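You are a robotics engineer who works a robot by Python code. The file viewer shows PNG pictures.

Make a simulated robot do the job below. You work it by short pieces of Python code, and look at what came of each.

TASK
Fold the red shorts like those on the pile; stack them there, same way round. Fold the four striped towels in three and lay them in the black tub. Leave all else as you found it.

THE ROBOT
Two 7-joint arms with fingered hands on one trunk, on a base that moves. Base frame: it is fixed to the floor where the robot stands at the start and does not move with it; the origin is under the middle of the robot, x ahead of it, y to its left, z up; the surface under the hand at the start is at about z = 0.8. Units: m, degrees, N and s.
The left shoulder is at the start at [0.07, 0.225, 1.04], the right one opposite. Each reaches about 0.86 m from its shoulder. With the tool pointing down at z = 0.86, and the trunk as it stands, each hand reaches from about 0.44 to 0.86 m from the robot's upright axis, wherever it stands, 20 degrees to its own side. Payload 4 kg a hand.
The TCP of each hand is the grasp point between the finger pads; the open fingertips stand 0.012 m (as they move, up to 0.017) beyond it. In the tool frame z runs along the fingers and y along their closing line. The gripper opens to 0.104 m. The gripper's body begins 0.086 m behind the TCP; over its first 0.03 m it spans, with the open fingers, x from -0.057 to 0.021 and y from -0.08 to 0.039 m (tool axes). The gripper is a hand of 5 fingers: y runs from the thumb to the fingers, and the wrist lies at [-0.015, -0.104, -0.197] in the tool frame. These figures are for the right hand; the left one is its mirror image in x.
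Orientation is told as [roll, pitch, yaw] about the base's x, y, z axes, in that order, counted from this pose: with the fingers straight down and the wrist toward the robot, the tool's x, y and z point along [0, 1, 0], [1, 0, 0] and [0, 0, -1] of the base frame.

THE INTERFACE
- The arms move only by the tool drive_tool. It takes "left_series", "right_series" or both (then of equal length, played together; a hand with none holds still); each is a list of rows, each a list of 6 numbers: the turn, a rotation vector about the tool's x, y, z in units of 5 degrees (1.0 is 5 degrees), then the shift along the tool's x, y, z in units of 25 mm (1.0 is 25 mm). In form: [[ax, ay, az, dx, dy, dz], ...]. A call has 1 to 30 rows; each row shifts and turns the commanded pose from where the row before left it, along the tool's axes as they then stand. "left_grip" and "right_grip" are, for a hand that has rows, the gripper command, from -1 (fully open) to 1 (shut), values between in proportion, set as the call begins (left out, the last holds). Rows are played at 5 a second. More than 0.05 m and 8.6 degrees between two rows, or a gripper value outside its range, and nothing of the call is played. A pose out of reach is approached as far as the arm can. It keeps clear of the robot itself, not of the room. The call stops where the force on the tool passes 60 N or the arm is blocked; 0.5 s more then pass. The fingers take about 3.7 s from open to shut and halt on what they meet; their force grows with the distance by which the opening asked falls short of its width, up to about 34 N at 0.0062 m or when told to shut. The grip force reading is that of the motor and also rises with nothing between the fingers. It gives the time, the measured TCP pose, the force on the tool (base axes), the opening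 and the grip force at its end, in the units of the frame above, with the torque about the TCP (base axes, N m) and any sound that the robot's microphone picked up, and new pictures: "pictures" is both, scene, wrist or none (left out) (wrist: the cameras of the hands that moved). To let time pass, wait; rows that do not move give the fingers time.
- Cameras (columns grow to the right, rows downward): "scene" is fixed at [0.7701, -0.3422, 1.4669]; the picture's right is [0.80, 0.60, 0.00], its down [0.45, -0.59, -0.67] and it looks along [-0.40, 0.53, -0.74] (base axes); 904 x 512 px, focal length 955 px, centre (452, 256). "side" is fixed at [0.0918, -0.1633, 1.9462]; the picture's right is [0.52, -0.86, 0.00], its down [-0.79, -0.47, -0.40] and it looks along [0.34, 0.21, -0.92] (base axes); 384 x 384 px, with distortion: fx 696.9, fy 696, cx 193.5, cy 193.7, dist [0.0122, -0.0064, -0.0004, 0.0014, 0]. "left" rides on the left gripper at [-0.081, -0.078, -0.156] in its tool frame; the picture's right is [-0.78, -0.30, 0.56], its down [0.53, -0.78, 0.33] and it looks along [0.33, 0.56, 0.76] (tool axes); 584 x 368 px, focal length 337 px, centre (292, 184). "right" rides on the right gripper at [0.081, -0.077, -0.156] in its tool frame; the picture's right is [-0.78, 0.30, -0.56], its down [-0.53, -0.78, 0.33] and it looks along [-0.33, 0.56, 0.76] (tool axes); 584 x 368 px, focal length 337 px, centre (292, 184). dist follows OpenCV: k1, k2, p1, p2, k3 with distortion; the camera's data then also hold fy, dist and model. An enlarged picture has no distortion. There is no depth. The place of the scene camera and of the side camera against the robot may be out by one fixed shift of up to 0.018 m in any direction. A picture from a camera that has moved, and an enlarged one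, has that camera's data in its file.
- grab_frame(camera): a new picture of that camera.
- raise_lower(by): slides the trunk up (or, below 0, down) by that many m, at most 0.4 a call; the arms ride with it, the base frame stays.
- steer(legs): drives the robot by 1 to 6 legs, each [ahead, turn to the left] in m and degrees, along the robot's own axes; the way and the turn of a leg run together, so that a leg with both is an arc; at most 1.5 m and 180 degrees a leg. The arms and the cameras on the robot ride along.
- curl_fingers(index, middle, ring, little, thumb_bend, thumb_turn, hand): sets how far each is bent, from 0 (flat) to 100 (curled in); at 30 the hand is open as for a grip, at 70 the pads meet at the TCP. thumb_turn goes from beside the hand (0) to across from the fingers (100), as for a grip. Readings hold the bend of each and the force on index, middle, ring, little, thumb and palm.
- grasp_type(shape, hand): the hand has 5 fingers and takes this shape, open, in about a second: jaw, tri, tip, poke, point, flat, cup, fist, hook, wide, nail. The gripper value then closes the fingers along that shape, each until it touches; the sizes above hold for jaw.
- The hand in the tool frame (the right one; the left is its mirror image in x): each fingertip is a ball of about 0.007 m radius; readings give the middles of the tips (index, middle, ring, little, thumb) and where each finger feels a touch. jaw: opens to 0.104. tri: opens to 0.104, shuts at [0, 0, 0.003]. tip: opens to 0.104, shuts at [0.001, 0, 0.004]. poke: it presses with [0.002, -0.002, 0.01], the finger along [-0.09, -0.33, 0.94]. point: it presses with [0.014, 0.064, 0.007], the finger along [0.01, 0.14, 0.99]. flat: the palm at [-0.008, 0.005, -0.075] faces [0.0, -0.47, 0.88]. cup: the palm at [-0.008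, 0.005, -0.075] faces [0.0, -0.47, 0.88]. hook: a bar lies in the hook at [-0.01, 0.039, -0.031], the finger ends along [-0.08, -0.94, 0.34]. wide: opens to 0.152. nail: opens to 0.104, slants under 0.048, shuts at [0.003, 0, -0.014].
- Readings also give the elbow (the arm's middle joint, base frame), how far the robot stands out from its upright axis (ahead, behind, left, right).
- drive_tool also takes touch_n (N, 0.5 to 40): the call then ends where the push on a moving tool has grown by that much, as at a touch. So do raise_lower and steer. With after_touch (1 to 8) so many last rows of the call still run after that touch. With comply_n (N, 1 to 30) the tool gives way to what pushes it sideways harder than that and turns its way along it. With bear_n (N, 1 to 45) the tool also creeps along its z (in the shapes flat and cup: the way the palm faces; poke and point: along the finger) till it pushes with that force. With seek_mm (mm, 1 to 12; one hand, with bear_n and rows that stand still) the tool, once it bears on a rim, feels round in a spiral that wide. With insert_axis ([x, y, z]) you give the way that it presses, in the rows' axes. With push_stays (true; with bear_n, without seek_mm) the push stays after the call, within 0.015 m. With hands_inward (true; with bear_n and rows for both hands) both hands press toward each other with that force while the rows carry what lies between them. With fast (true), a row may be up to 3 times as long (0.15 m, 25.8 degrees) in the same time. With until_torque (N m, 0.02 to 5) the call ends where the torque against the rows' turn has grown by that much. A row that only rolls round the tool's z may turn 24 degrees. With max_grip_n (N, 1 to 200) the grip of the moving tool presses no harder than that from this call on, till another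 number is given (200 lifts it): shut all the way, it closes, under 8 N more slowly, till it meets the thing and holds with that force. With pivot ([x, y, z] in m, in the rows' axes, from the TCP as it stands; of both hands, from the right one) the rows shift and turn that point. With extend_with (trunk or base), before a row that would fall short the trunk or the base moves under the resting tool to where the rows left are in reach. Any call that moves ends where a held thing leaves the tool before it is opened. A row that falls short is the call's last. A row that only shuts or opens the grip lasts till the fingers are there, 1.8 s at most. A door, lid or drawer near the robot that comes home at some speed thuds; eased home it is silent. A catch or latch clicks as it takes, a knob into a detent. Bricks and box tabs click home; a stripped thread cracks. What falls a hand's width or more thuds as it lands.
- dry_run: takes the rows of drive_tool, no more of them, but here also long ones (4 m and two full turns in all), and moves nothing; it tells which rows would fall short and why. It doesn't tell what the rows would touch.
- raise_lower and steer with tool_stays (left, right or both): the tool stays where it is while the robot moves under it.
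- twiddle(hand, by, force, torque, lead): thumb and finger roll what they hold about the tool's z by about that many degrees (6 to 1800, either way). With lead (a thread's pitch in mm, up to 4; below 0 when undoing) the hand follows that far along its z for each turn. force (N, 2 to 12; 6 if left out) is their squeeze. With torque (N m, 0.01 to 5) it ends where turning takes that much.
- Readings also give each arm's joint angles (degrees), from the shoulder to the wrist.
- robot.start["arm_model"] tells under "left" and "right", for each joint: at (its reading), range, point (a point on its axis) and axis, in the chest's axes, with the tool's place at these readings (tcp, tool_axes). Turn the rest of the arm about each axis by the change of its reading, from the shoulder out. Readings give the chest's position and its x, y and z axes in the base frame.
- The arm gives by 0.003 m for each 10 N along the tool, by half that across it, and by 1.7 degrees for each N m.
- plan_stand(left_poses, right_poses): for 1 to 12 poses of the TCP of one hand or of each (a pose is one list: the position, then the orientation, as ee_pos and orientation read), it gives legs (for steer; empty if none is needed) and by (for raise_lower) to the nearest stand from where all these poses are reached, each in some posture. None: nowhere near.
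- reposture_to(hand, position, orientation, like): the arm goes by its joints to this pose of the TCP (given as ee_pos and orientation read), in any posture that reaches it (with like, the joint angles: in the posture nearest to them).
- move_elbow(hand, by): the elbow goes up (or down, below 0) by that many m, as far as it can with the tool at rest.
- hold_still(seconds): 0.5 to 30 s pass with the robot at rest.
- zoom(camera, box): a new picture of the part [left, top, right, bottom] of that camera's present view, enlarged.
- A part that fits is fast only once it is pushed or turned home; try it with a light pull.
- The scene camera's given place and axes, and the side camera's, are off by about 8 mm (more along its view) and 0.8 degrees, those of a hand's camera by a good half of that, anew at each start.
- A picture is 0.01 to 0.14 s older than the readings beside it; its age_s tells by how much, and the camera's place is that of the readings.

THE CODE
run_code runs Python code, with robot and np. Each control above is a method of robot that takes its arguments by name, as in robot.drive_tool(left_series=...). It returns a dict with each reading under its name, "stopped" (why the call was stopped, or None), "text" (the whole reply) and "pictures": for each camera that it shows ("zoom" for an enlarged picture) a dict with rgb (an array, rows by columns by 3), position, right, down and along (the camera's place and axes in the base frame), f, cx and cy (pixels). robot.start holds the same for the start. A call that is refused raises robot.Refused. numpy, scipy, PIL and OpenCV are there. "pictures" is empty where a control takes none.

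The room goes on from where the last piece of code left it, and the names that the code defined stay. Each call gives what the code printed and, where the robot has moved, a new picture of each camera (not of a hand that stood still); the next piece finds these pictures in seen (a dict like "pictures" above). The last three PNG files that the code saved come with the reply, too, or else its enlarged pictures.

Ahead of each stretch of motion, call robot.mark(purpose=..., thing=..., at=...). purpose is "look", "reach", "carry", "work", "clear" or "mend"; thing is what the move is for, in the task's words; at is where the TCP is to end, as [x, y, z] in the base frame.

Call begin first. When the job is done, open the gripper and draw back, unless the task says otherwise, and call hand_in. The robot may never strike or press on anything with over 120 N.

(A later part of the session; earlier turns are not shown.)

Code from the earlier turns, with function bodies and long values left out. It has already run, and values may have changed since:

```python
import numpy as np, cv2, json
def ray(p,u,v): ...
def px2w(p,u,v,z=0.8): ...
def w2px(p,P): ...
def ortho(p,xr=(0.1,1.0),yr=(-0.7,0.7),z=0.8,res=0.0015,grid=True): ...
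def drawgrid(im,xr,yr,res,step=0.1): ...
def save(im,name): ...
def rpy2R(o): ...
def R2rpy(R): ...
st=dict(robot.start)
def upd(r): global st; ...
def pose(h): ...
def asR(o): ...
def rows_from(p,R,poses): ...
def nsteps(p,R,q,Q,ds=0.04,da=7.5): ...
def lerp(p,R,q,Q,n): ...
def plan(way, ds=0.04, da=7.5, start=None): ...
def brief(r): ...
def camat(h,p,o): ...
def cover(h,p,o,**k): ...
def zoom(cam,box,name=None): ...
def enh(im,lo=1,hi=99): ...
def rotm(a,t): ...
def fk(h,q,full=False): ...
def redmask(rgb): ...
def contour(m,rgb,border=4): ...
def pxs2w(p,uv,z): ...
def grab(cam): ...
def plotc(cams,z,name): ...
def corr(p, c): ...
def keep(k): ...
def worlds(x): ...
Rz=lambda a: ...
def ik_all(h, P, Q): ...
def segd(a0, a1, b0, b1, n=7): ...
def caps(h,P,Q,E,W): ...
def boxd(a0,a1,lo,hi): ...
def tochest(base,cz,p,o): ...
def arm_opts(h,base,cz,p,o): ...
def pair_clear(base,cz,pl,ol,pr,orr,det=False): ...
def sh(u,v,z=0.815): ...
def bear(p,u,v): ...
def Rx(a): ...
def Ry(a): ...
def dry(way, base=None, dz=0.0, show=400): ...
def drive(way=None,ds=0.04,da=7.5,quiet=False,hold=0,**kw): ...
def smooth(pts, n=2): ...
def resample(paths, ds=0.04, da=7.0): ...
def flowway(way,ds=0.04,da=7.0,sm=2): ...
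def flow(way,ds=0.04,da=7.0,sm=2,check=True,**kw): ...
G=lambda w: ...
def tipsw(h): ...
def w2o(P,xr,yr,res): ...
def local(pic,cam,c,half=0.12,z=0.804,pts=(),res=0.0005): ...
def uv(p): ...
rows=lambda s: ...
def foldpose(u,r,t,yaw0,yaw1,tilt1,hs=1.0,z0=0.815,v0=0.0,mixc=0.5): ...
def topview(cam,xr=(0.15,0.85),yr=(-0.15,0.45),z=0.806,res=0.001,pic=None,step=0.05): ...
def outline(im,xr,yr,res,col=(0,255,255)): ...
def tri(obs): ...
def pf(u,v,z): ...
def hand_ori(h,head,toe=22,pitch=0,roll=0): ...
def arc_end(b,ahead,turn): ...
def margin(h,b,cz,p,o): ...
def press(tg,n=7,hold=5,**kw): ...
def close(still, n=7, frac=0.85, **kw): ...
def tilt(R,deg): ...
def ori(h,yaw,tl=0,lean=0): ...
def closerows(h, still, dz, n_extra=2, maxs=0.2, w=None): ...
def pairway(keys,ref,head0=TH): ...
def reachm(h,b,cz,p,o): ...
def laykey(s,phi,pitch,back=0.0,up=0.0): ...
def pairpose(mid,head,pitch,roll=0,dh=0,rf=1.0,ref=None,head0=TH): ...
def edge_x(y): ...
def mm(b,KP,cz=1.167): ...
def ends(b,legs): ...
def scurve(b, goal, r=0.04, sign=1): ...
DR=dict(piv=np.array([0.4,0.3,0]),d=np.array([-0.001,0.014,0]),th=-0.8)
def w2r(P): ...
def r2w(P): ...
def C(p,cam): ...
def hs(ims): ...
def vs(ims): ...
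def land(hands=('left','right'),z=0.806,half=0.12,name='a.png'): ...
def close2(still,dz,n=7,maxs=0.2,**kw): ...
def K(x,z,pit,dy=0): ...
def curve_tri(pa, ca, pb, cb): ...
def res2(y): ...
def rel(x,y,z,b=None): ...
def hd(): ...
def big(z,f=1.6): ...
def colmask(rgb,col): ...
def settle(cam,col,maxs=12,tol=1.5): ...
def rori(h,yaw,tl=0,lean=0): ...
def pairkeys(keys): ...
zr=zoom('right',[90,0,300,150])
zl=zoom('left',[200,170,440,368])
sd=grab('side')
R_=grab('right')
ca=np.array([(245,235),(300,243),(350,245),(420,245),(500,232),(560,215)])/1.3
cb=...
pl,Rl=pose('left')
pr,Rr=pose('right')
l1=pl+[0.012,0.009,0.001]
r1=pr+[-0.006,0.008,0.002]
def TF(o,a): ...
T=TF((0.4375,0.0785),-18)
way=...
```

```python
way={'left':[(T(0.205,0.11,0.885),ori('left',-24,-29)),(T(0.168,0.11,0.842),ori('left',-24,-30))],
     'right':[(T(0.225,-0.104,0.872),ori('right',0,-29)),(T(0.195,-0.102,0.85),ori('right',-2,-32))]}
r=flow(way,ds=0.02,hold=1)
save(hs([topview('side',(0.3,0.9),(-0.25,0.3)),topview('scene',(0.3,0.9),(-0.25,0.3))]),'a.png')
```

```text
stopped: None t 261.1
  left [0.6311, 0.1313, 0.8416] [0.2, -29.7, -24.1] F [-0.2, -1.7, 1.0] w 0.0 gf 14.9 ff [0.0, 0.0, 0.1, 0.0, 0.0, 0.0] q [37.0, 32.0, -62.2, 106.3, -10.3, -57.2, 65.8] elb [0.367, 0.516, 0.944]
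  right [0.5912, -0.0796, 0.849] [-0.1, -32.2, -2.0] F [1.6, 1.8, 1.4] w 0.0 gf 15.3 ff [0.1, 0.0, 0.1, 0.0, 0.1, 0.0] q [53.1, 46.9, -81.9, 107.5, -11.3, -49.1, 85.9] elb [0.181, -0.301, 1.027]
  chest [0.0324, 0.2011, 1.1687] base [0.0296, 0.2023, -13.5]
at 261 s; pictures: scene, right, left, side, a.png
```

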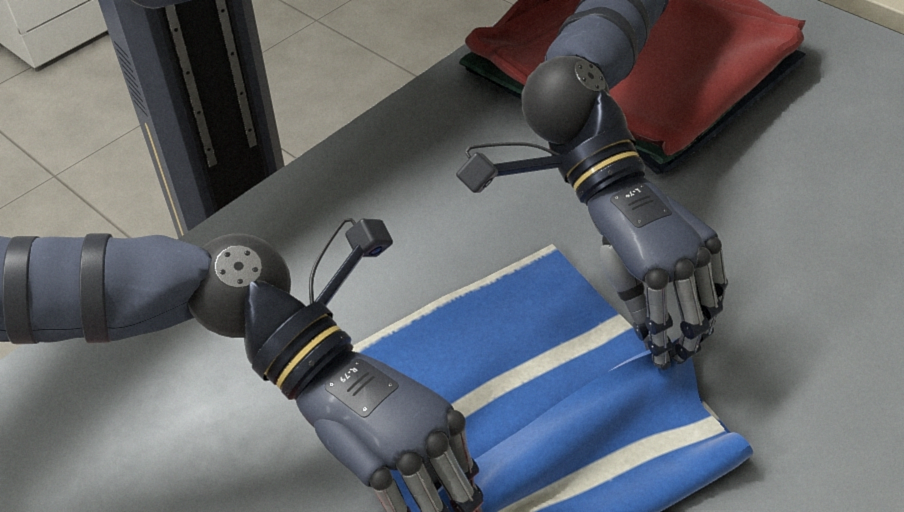

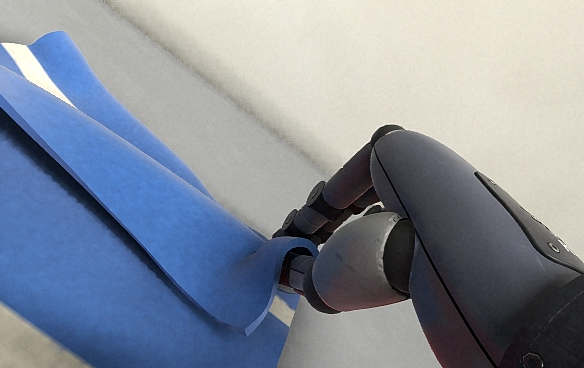

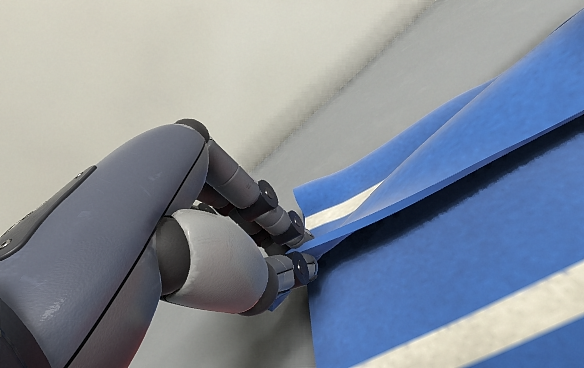

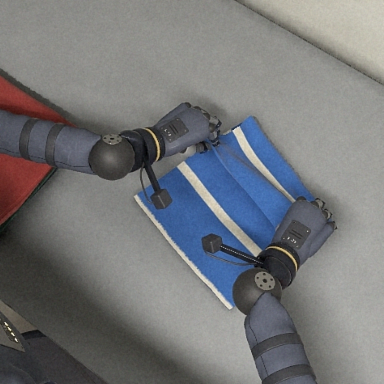

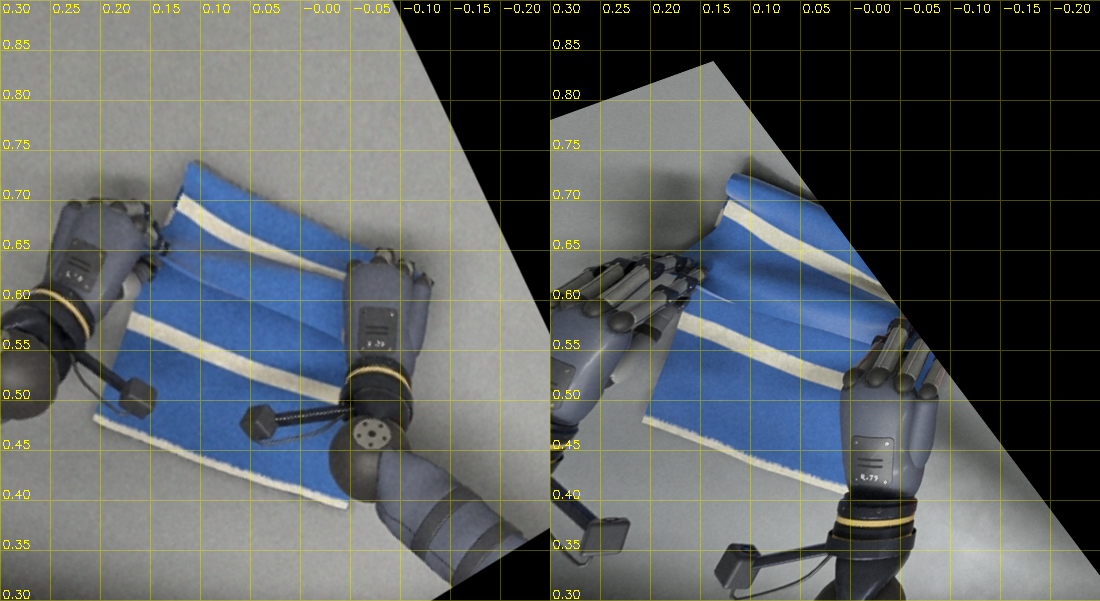

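```python
z1=zoom('right',[120,180,380,368]); z2=zoom('scene',[340,380,620,512]); z3=zoom('side',[200,110,350,290])
save(big(z1,1.5),'a.png'); save(big(z2,1.3),'b.png'); save(big(z3,2),'c.png')
R_=grab('right'); L=grab('left')
inv=lambda P,o=(0.4375,0.0785),a=-18:(Rz(-a)@(np.array(P)-[o[0],o[1],0])).round(3)
print([inv(px2w(C(R_,'right'),247,334,z)) for z in (0.805,0.815,0.825,0.835)])
print('stripe2 right edge',inv(px2w(C(R_,'right'),290,318,0.804)), inv(px2w(C(R_,'right'),278,366,0.804)))
print([inv(t) for t in tipsw('right')])
```

```text
[array([ 0.169, -0.116,  0.805]), array([ 0.159, -0.113,  0.815]), array([ 0.148, -0.109,  0.825]), array([ 0.138, -0.105,  0.835])]
stripe2 right edge [ 0.204 -0.14   0.804] [ 0.166 -0.14   0.804]
[array([ 0.2  , -0.098,  0.848]), array([ 0.204, -0.112,  0.848]), array([ 0.202, -0.128,  0.848]), array([ 0.202, -0.145,  0.86 ]), array([ 0.189, -0.107,  0.84 ])]
at 261 s; pictures: a.png, b.png, c.png
```

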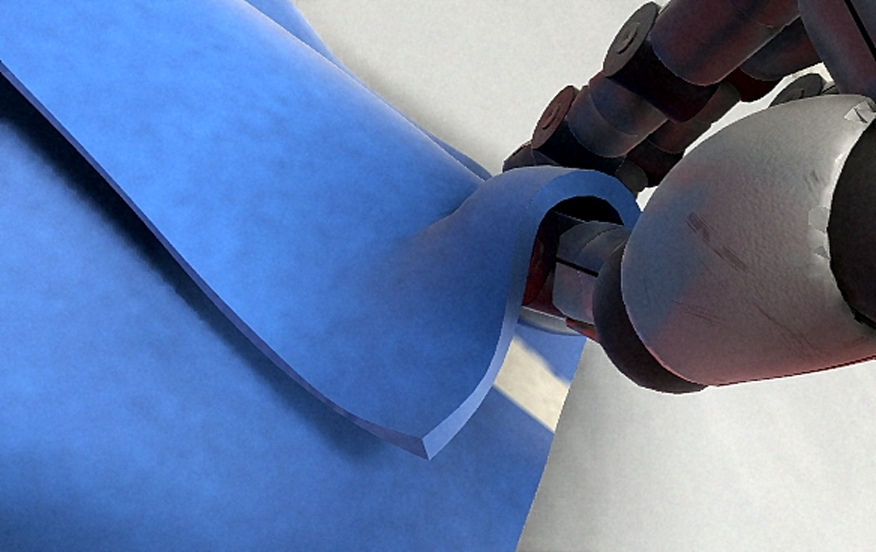

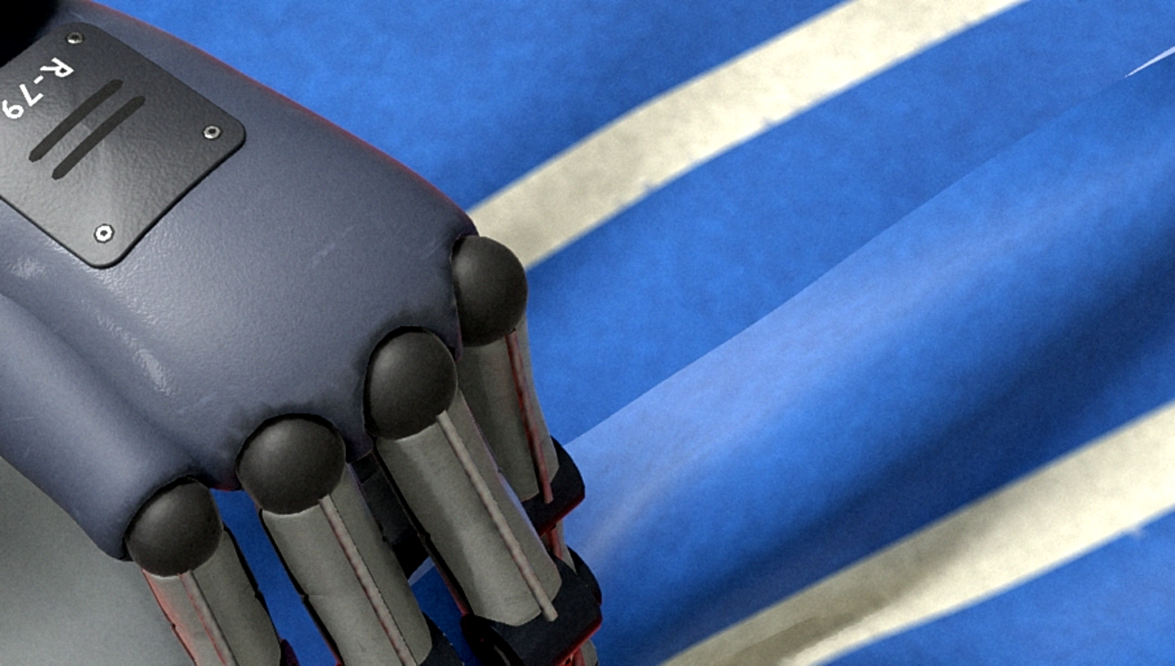

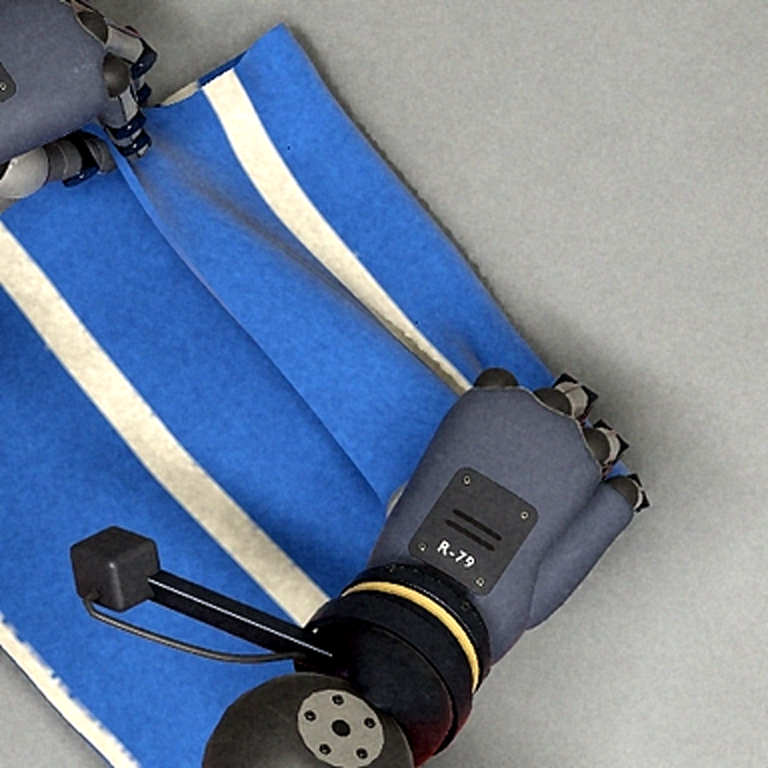

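```python
way={'left':[(T(0.19,0.11,0.862),ori('left',-24,-30)),(T(0.195,0.11,0.855),ori('left',-24,-30)),(T(0.176,0.11,0.833),ori('left',-24,-30))],
     'right':[(T(0.225,-0.105,0.862),ori('right',-2,-30)),(T(0.252,-0.108,0.852),ori('right',-2,-28)),(T(0.243,-0.108,0.836),ori('right',-2,-28))]}
r=flow(way,ds=0.012,hold=1)
save(hs([topview('side',(0.3,0.9),(-0.25,0.3)),topview('scene',(0.3,0.9),(-0.25,0.3))]),'a.png')
```

```text
stopped: None t 263.1
  left [0.6389, 0.1274, 0.8337] [0.2, -30.5, -24.2] F [-1.4, -4.0, -0.4] w 0.0 gf 15.1 ff [0.0, 0.0, 0.0, 0.0, 0.0, 0.0] q [37.1, 31.1, -62.5, 103.7, -11.8, -55.2, 66.8] elb [0.368, 0.511, 0.941]
  right [0.6364, -0.0975, 0.8373] [-0.1, -28.3, -1.9] F [-0.9, 4.4, -0.1] w 0.0 gf 14.4 ff [0.0, 0.0, 0.0, 0.0, 0.0, 0.0] q [58.7, 42.7, -83.6, 95.8, -1.4, -42.3, 81.1] elb [0.211, -0.289, 1.037]
  chest [0.0321, 0.2012, 1.1676] base [0.0296, 0.2023, -13.5]
at 263 s; pictures: scene, right, left, side, a.png
```

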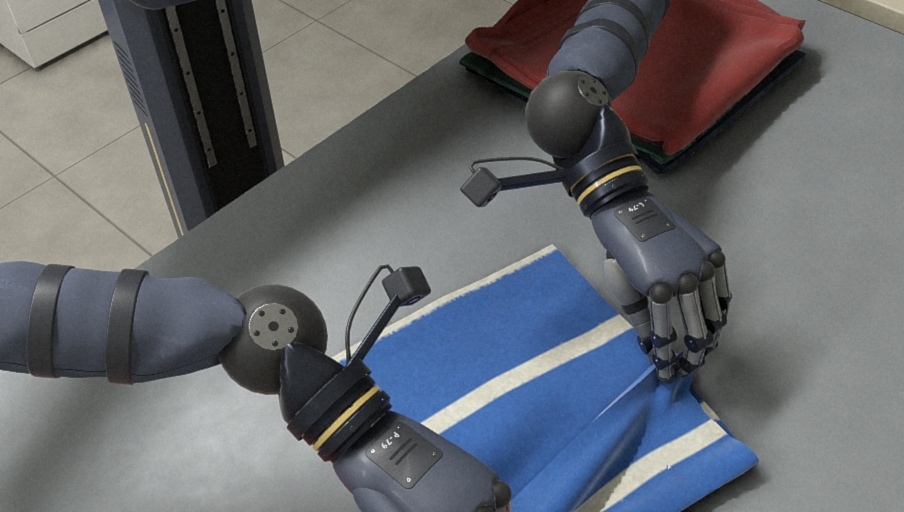

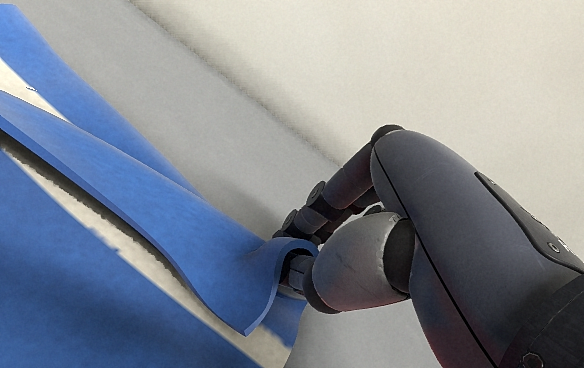

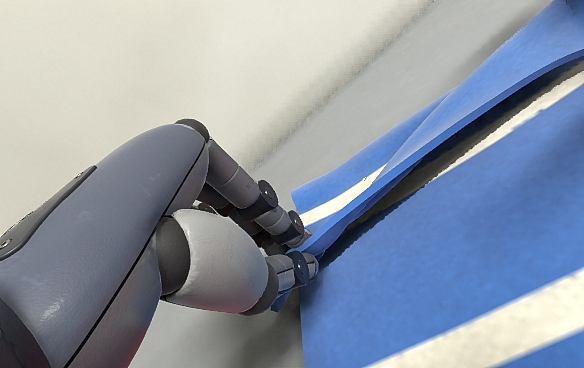

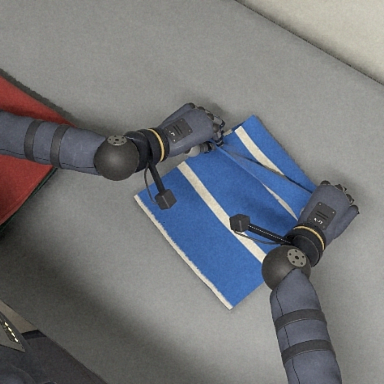

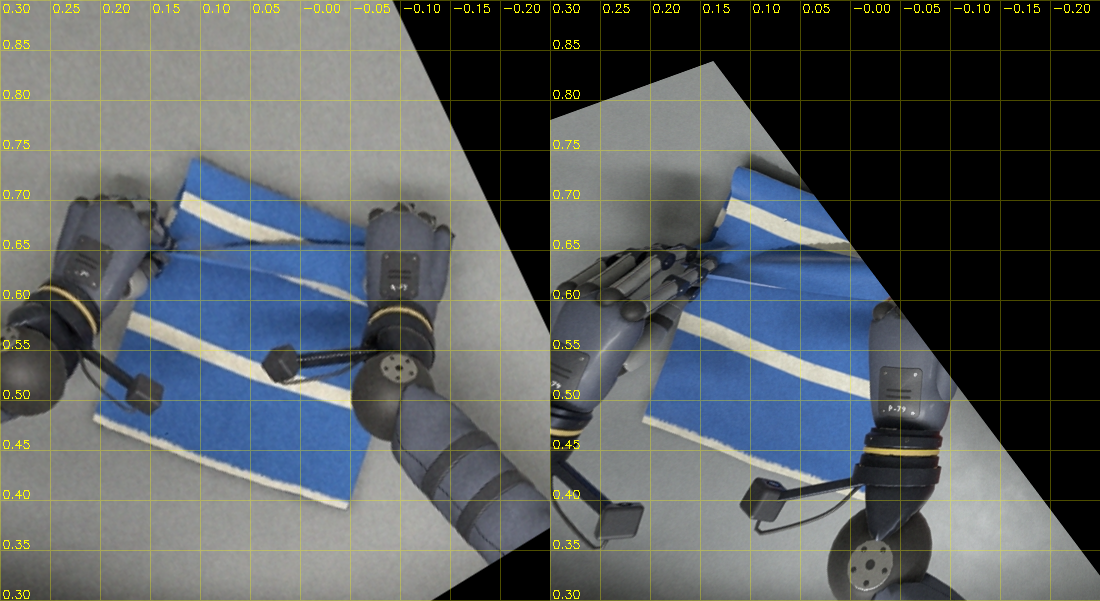

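```python
robot.mark(purpose='mend',thing='blue striped towel',at=T(0.2,0,0.833).round(3).tolist())
way={'left':[(T(0.21,0.108,0.90),ori('left',-24,-28)),(T(0.295,0.108,0.925),ori('left',-24,-26))],
     'right':[(T(0.255,-0.102,0.875),ori('right',-2,-26)),(T(0.315,-0.104,0.872),ori('right',-2,-24))]}
r=flow(way,ds=0.022,quiet=True)
way={'left':[(T(0.245,0.108,0.905),ori('left',-24,-28)),(T(0.173,0.109,0.833),ori('left',-24,-30))],
     'right':[(T(0.272,-0.103,0.870),ori('right',-2,-26)),(T(0.235,-0.103,0.835),ori('right',-2,-28))]}
r=flow(way,ds=0.018,hold=1)
save(hs([topview('side',(0.3,0.9),(-0.25,0.3)),topview('scene',(0.3,0.9),(-0.25,0.3))]),'a.png')
```

```text
stopped: None t 267.6
  left [0.6357, 0.1291, 0.8331] [-0.1, -30.0, -23.8] F [-0.1, -1.5, 0.1] w 0.0 gf 14.9 ff [0.0, 0.0, 0.1, 0.1, 0.1, 0.0] q [36.5, 31.3, -62.1, 104.3, -11.5, -55.6, 66.6] elb [0.366, 0.512, 0.94]
  right [0.6291, -0.0918, 0.8345] [0.0, -28.0, -2.2] F [0.4, 3.9, -0.8] w 0.0 gf 14.1 ff [0.1, 0.0, 0.0, 0.0, 0.0, 0.1] q [56.8, 42.7, -82.3, 97.3, -2.1, -43.8, 80.6] elb [0.207, -0.288, 1.031]
  chest [0.0323, 0.2012, 1.1687] base [0.0296, 0.2023, -13.5]
at 268 s; pictures: scene, right, left, side, a.png
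```

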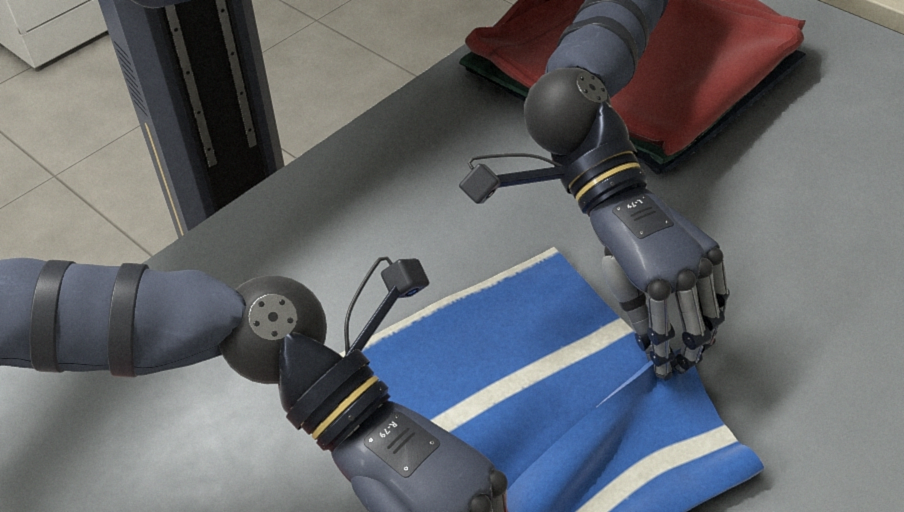

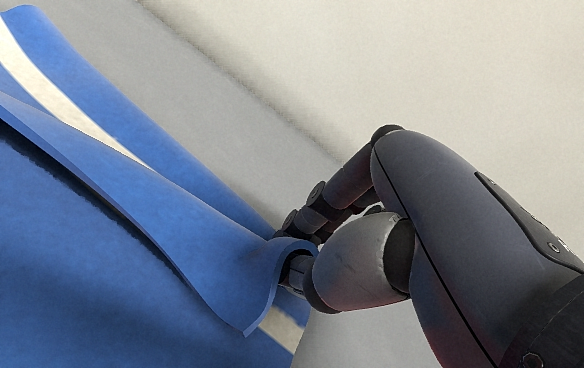

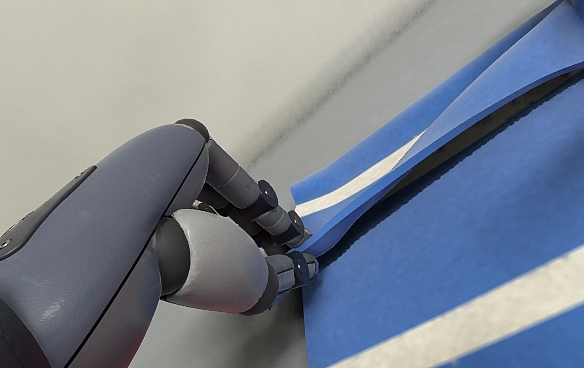

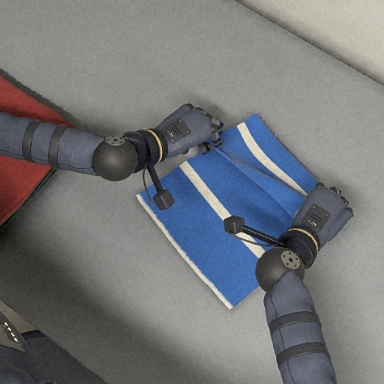

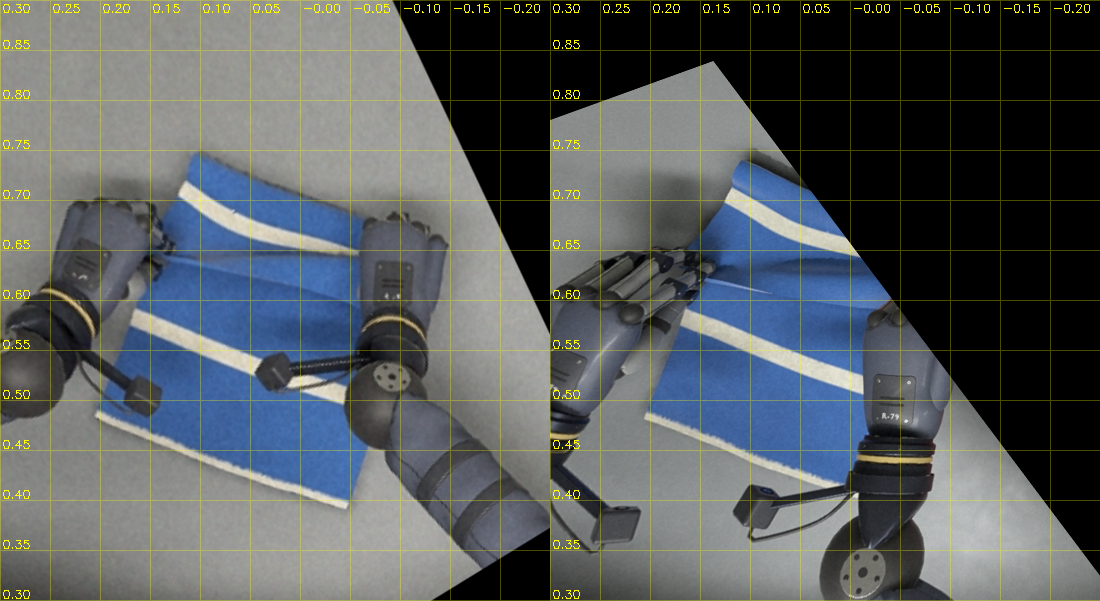

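```python
robot.mark(purpose='clear',thing='blue striped towel',at=T(0.15,0,0.88).round(3).tolist())
pl,Rl=pose('left'); pr,Rr=pose('right')
Ol=ori('left',-24,-20); Or=ori('right',-2,-20)
way={'left':[(T(0.158,0.111,0.830),ori('left',-24,-26)),(T(0.135,0.116,0.828),Ol),(T(0.115,0.12,0.828),Ol),(T(0.105,0.125,0.87),Ol)],
     'right':[(T(0.218,-0.106,0.832),ori('right',-2,-26)),(T(0.185,-0.122,0.829),Or),(T(0.15,-0.132,0.829),Or),(T(0.135,-0.135,0.87),Or)]}
r=drive({h:v[:1] for h,v in way.items()},ds=0.004,left_grip=G(0.034),right_grip=G(0.034),quiet=True)
r=flow({h:v[1:] for h,v in way.items()},ds=0.014,hold=1)
save(hs([topview('side',(0.3,0.9),(-0.25,0.3)),topview('scene',(0.3,0.9),(-0.25,0.3))]),'a.png')
```

```text
stopped: None t 272.6
  left [0.5755, 0.1647, 0.8697] [0.2, -20.4, -23.9] F [1.1, -1.6, -1.2] w 0.0352 gf 0.1 ff [0.1, 0.0, 0.1, 0.0, 0.0, 0.0] q [38.6, 37.9, -60.8, 120.7, 4.0, -71.4, 60.7] elb [0.37, 0.545, 0.963]
  right [0.5237, -0.0908, 0.8698] [0.1, -19.9, -2.2] F [1.1, -0.2, -0.5] w 0.0338 gf 0.0 ff [0.0, 0.0, 0.0, 0.0, 0.1, 0.0] q [59.8, 55.9, -84.0, 120.9, 10.6, -56.0, 75.8] elb [0.155, -0.33, 1.069]
  chest [0.032, 0.2012, 1.1686] base [0.0296, 0.2023, -13.5]
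at 273 s; pictures: scene, right, left, side, a.png
```

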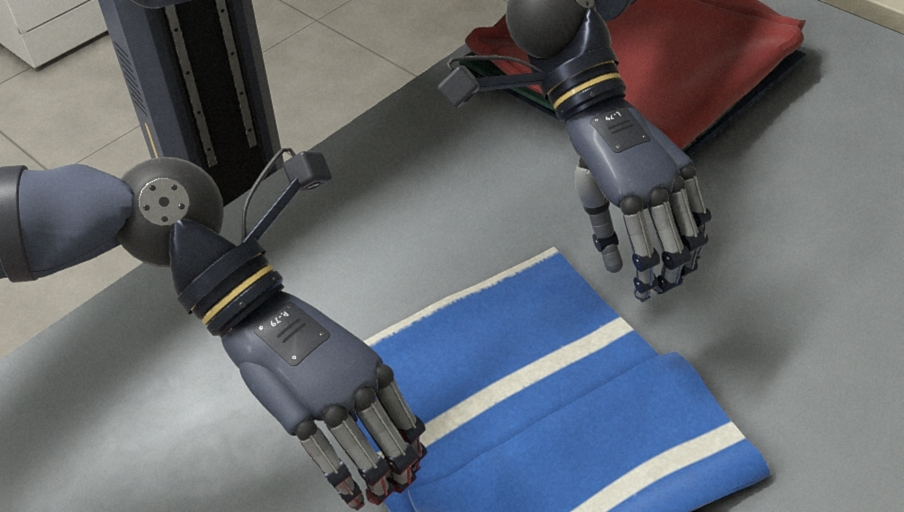

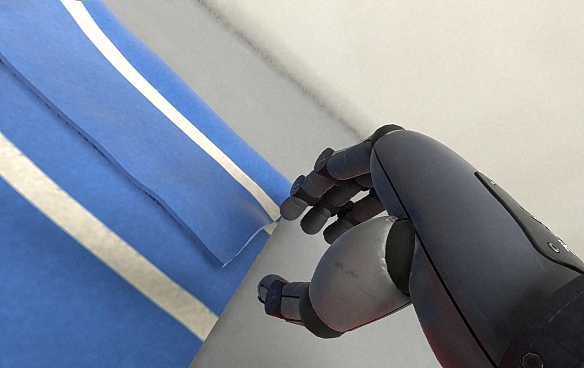

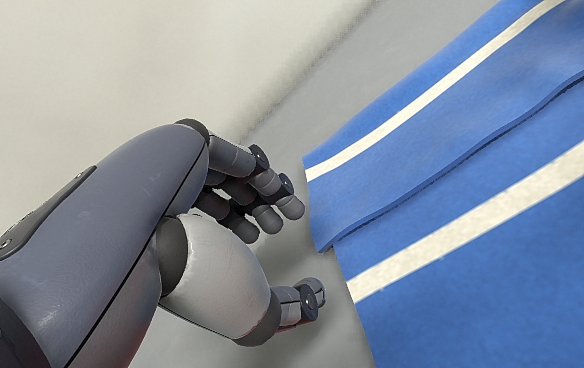

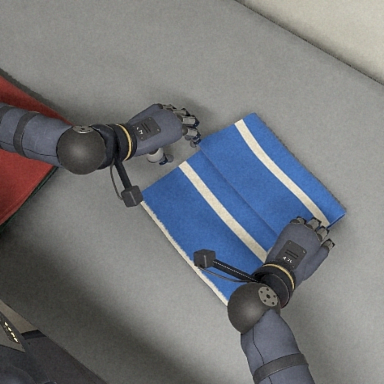

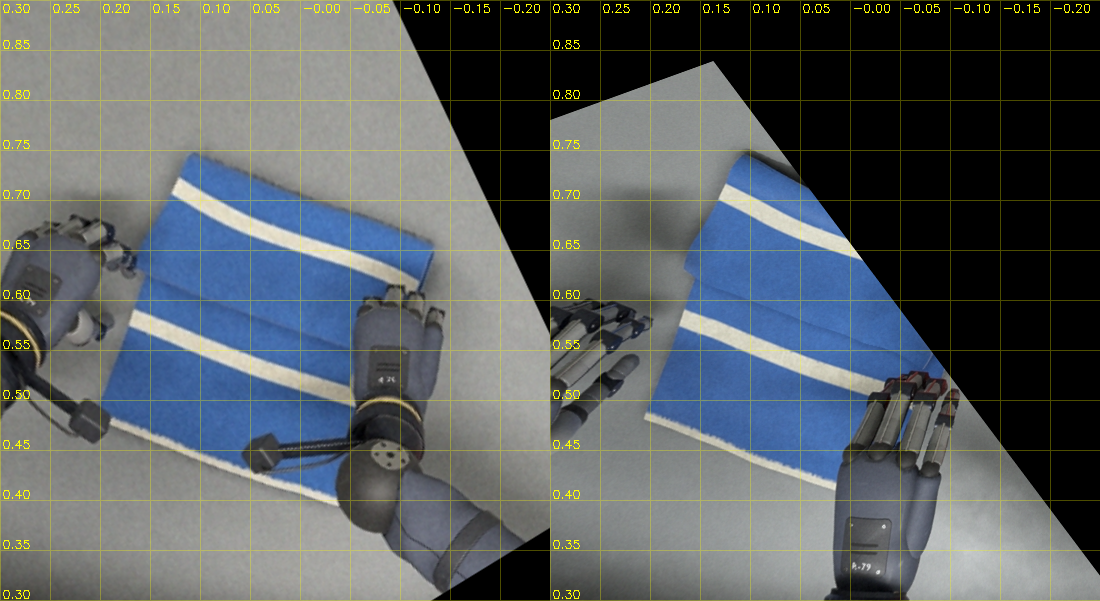

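```python
T=TF((0.439,0.080),-19.5)
OL=ori('left',-27,-8,3); OR=ori('right',-10,-8,3)
gl=T(0.014,0.103,0.845); gr=T(0.014,-0.103,0.845)
print(pair_clear(st['robot x, y, heading'],st['chest position'][2],gl-[0,0,0.03],OL,gr-[0,0,0.03],OR))
robot.mark(purpose='reach',thing='blue striped towel',at=T(0.014,0,0.815).round(3).tolist())
r=flow({'left':[(gl+[0.01,0,0.02],OL),(gl,OL)],'right':[(gr+[0.01,0,0.02],OR),(gr,OR)]},ds=0.03,hold=1,left_grip=G(0.042),right_grip=G(0.042))
land(z=0.803,half=0.1)
print(tipsw('left').round(3),tipsw('right').round(3))
```

```text
0.031493608154645525
stopped: None t 274.3
  left [0.4869, 0.1723, 0.8449] [-3.0, -7.9, -26.8] F [-0.4, 1.0, 0.2] w 0.041 gf 0.1 ff [0.0, 0.0, 0.0, 0.0, 0.0, 0.0] q [35.9, 39.7, -62.8, 129.7, 13.9, -79.5, 61.1] elb [0.358, 0.556, 0.96]
  right [0.4181, -0.0208, 0.8446] [3.1, -8.1, -10.0] F [0.7, -1.4, -0.3] w 0.0403 gf 0.0 ff [0.1, 0.1, 0.0, 0.1, 0.1, 0.0] q [55.1, 50.3, -87.3, 135.8, 12.4, -80.9, 86.7] elb [0.171, -0.312, 1.04]
  chest [0.0323, 0.2013, 1.1689] base [0.0296, 0.2023, -13.5]
[[0.509 0.154 0.846]
 [0.517 0.169 0.844]
 [0.525 0.183 0.847]
 [0.531 0.197 0.859]
 [0.463 0.185 0.838]] [[ 0.447 -0.02   0.845]
 [ 0.444 -0.036  0.844]
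 [ 0.44  -0.053  0.847]
 [ 0.439 -0.068  0.859]
 [ 0.39  -0.016  0.837]]
at 274 s; pictures: scene, right, left, side, a.png
```

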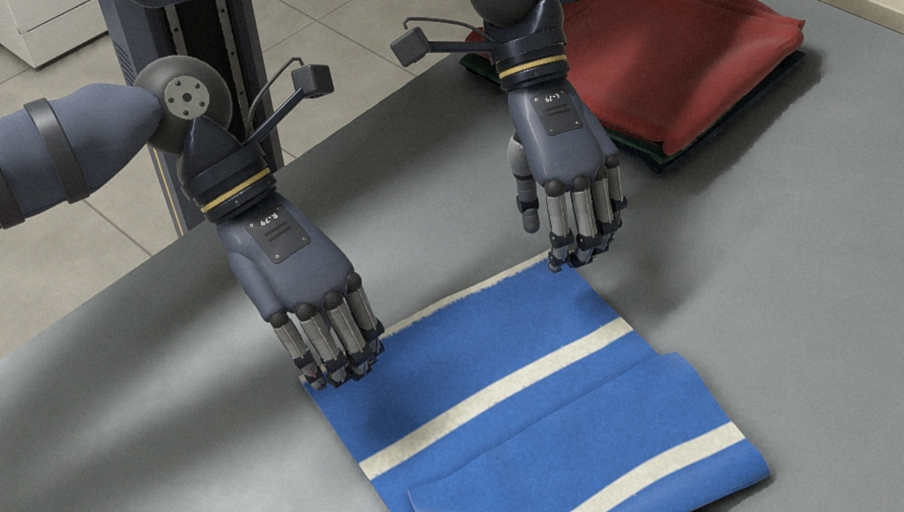

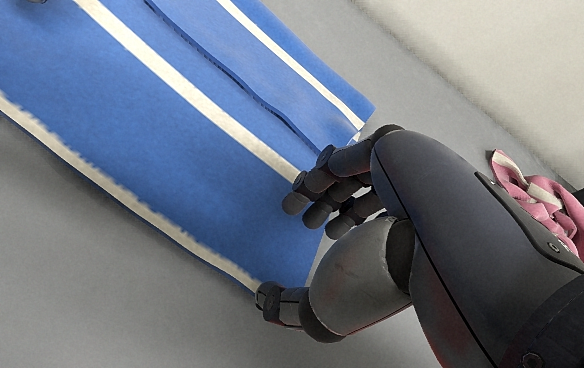

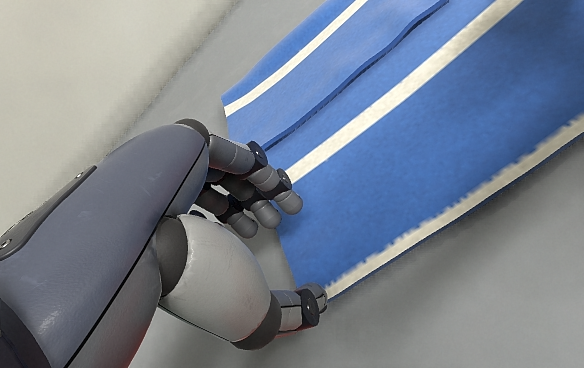

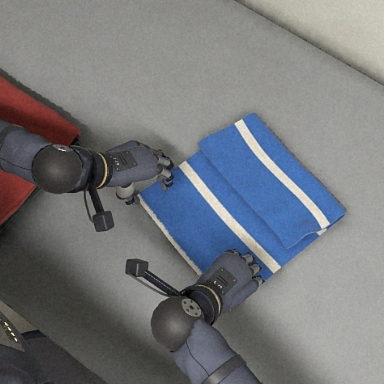

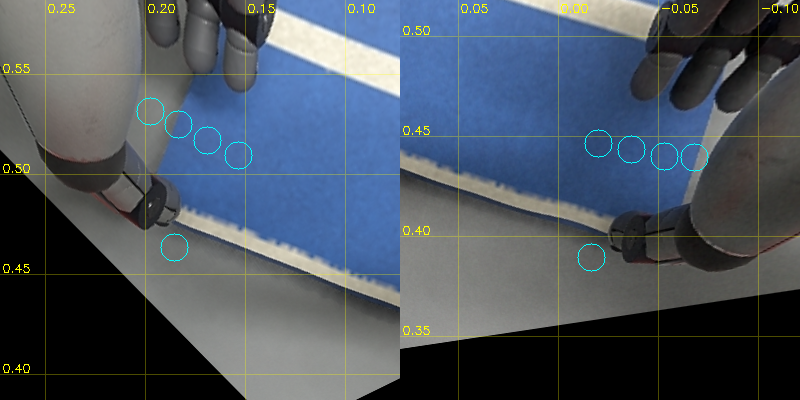

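```python
gl=T(0.013,0.097,0.819); gr=T(0.013,-0.109,0.819)
r=drive({'left':[(gl+[0,0,0.004],OL)],'right':[(gr+[0,0,0.004],OR)]},ds=0.02,quiet=True)
r=press({'left':(gl,OL),'right':(gr,OR)},n=7)
r=close2({'left':'fingers','right':'fingers'},0.005,max_grip_n=15)
save(hs([big(zoom('left',[200,170,440,368]),1.3),big(zoom('right',[144,170,384,368]),1.3)]),'a.png')
```

```text
stopped: None t 276.5
  left [0.4852, 0.1669, 0.8159] [-3.1, -7.8, -26.9] F [-0.6, 2.9, 6.7] w 0.0418 gf 0.1 ff [0.1, 0.0, 0.0, 0.0, 6.2, 0.0] q [33.1, 38.6, -64.4, 126.1, 9.9, -75.7, 61.5] elb [0.348, 0.553, 0.948]
  right [0.4148, -0.0265, 0.8153] [3.2, -8.0, -9.9] F [-2.2, -1.8, 6.9] w 0.0424 gf 0.2 ff [0.0, 0.0, 0.0, 0.0, 6.0, 0.1] q [51.5, 51.1, -88.7, 132.9, 7.9, -76.7, 87.3] elb [0.159, -0.313, 1.031]
  chest [0.0308, 0.2016, 1.169] base [0.0296, 0.2023, -13.5]
stopped: None t 279.0
  left [0.5007, 0.1583, 0.8155] [-3.2, -14.7, -26.2] F [-1.6, 1.6, 4.4] w 0.0 gf 14.8 ff [0.0, 0.0, 0.1, 0.1, 0.0, 0.0] q [30.6, 38.2, -64.7, 124.6, 0.8, -70.7, 63.7] elb [0.339, 0.554, 0.941]
  right [0.4327, -0.0289, 0.8154] [3.5, -14.5, -10.0] F [-0.4, 1.2, 9.5] w 0.0 gf 9.8 ff [0.0, 0.0, 0.0, 0.0, 7.9, 0.0] q [49.1, 50.7, -89.1, 131.0, -1.5, -74.7, 89.5] elb [0.155, -0.31, 1.022]
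  chest [0.0304, 0.2017, 1.169] base [0.0296, 0.2023, -13.5]
at 279 s; pictures: scene, right, left, side, a.png
```

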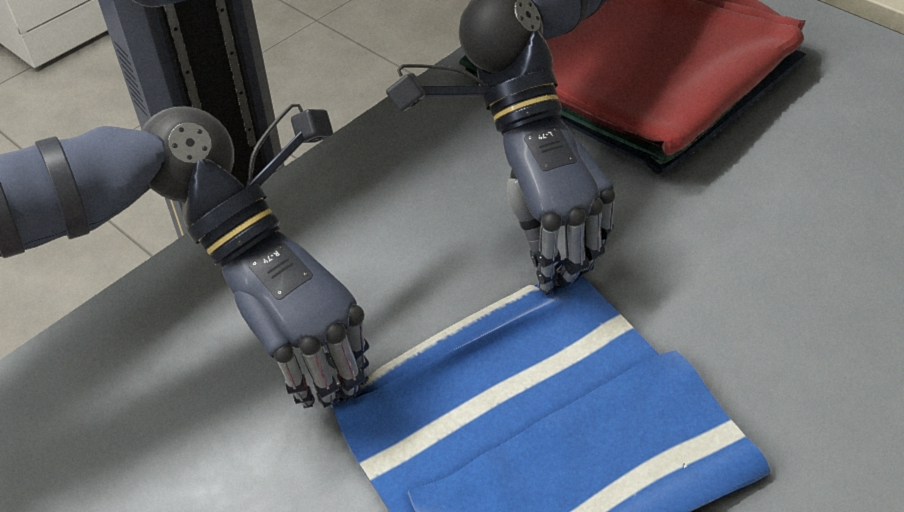

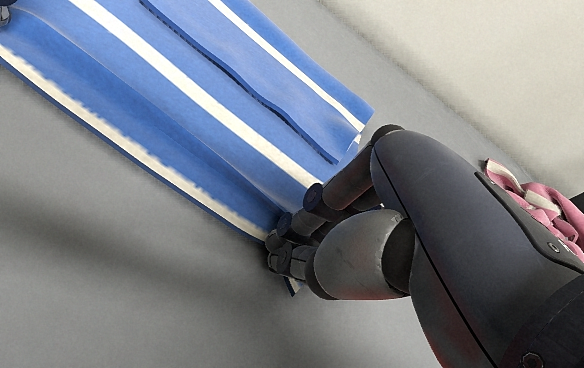

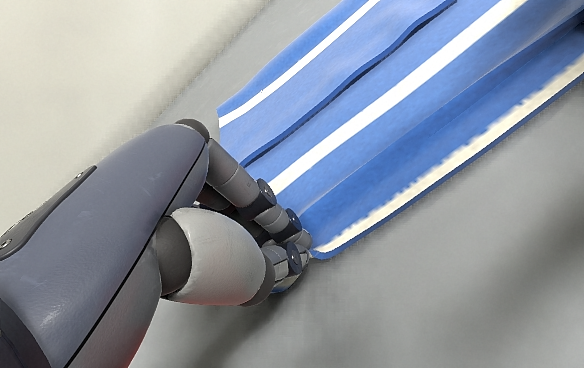

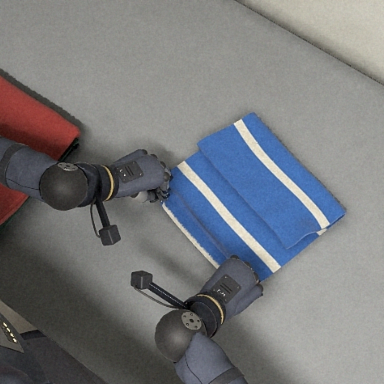

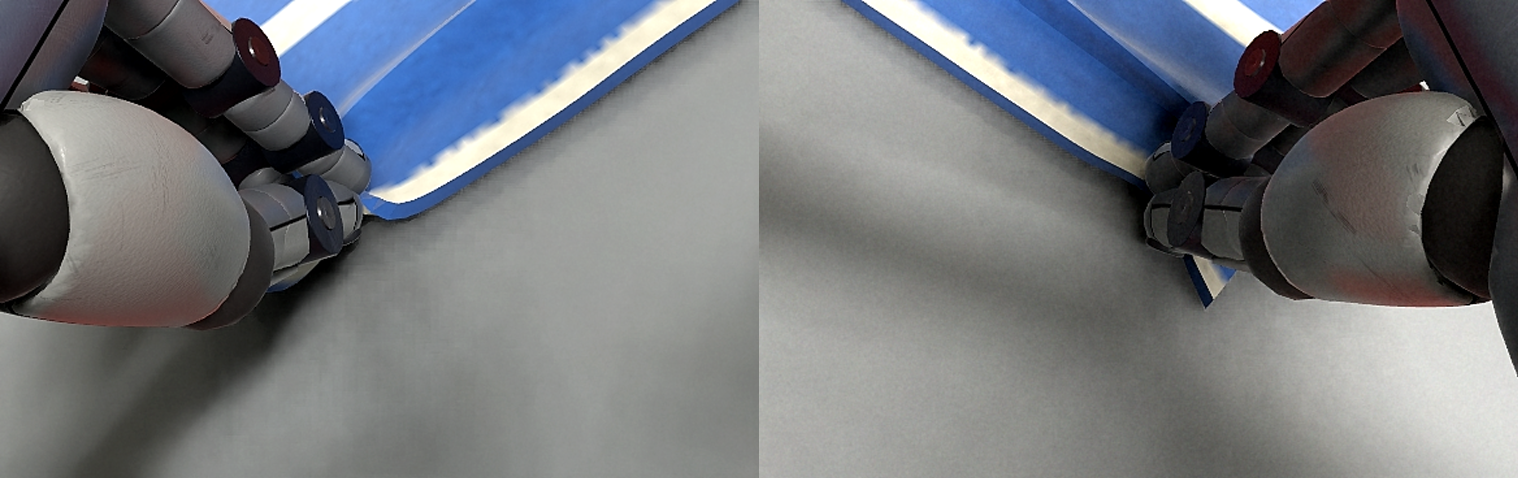

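```python
robot.mark(purpose='work',thing='blue striped towel',at=T(0.26,0,0.84).round(3).tolist())
pl,Rl=pose('left'); pr,Rr=pose('right')
r=drive({'left':[(pl+[0,0,0.022],Rl)],'right':[(pr+[0,0,0.022],Rr)]},ds=0.01,hold=1)
save(hs([big(zoom('left',[200,170,440,368]),1.3),big(zoom('right',[144,170,384,368]),1.3)]),'a.png')
```

```text
stopped: None t 280.6
  left [0.5009, 0.1583, 0.8336] [-3.1, -14.4, -26.2] F [-0.4, 1.2, -1.4] w 0.0 gf 12.8 ff [0.0, 0.0, 0.1, 0.0, 0.0, 0.1] q [32.1, 38.1, -63.4, 126.8, 3.3, -73.7, 62.6] elb [0.345, 0.552, 0.944]
  right [0.4344, -0.0301, 0.8325] [3.3, -14.3, -10.1] F [-0.3, -0.3, -1.6] w 0.0 gf 3.3 ff [0.0, 0.1, 0.0, 0.1, 0.1, 0.1] q [50.6, 51.1, -87.5, 133.1, 1.6, -76.6, 88.0] elb [0.157, -0.312, 1.028]
  chest [0.032, 0.2012, 1.1689] base [0.0296, 0.2023, -13.5]
at 281 s; pictures: scene, right, left, side, a.png
```

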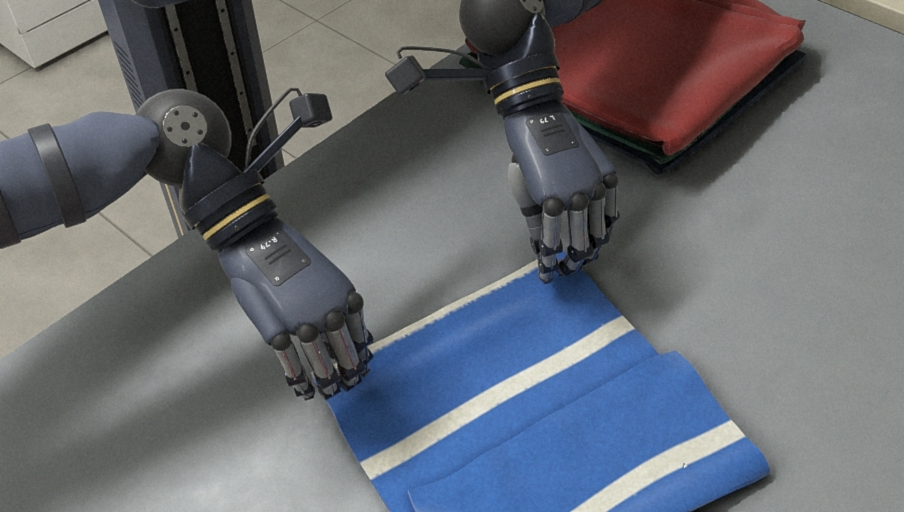

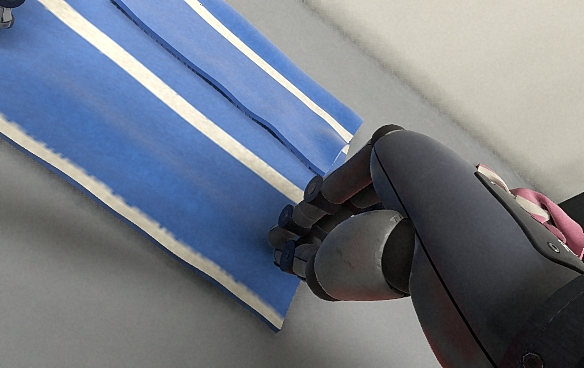

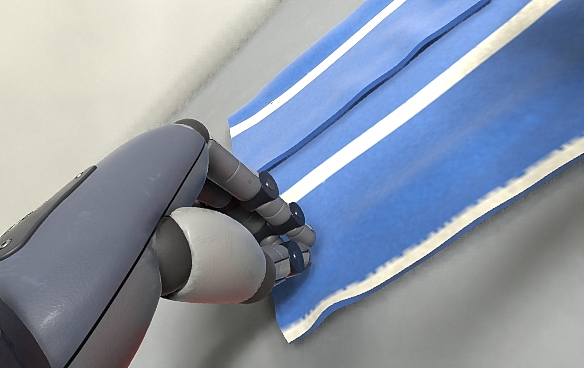

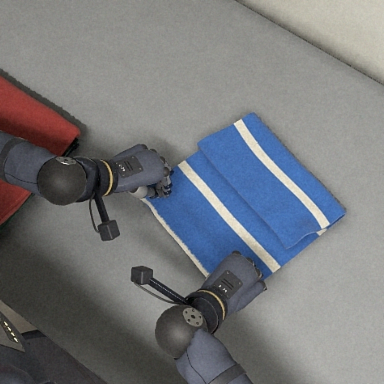

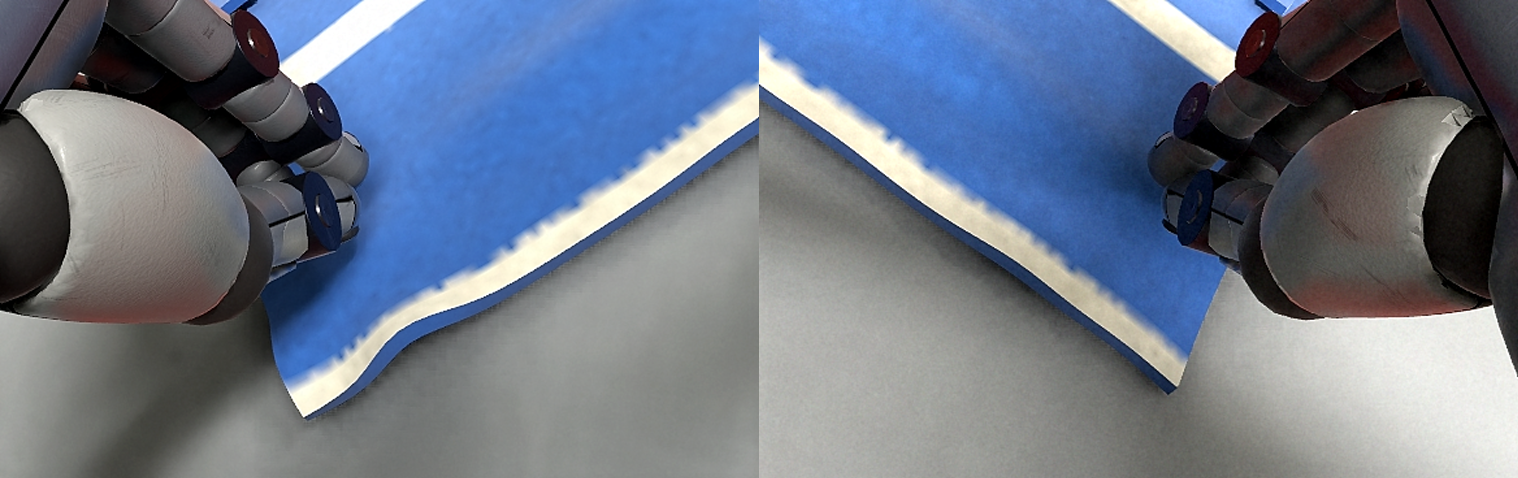

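```python
L=grab('left');R_=grab('right')
inv=lambda P,o=(0.439,0.080),a=-19.5:(Rz(-a)@(np.array(P)-[o[0],o[1],0])).round(3)
print([inv(px2w(C(L,'left'),u,v,0.802)) for u,v in ((288,343),(320,317),(360,297),(420,260))])
print([inv(px2w(C(R_,'right'),u,v,0.802)) for u,v in ((277,332),(240,303),(200,275),(130,230))])
robot.mark(purpose='mend',thing='blue striped towel',at=T(0.02,0,0.815).round(3).tolist())
OL=ori('left',-27,-3.5,3); OR=ori('right',-10,-3.5,3)
gl=T(0.020,0.098,0.824); gr=T(0.020,-0.108,0.824)
r=drive({'left':[(gl+[0,0,0.008],OL),(gl,OL)],'right':[(gr+[0,0,0.008],OR),(gr,OR)]},ds=0.006,da=2.5,hold=3,left_grip=G(0.05),right_grip=G(0.05))
land(z=0.803,half=0.1)
```

```text
[array([0.006, 0.13 , 0.802]), array([0.009, 0.106, 0.802]), array([0.006, 0.08 , 0.802]), array([0.005, 0.042, 0.802])]
[array([ 0.002, -0.131,  0.802]), array([ 0.003, -0.104,  0.802]), array([ 0.003, -0.076,  0.802]), array([ 0.001, -0.032,  0.802])]
stopped: None t 283.2
  left [0.4911, 0.1654, 0.8236] [-3.0, -3.7, -27.0] F [0.3, 1.9, 1.4] w 0.0498 gf 0.0 ff [0.0, 0.1, 0.0, 0.0, 0.0, 0.0] q [35.5, 37.0, -62.0, 124.7, 17.0, -79.3, 58.4] elb [0.359, 0.543, 0.951]
  right [0.4219, -0.0287, 0.8237] [3.0, -3.8, -10.2] F [0.6, 1.6, 0.5] w 0.0502 gf 0.0 ff [0.0, 0.0, 0.0, 0.0, 0.0, 0.1] q [53.2, 50.4, -85.0, 131.7, 16.9, -77.7, 83.5] elb [0.166, -0.312, 1.035]
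  chest [0.0321, 0.2012, 1.1689] base [0.0296, 0.2023, -13.5]
at 283 s; pictures: scene, right, left, side, a.png
```

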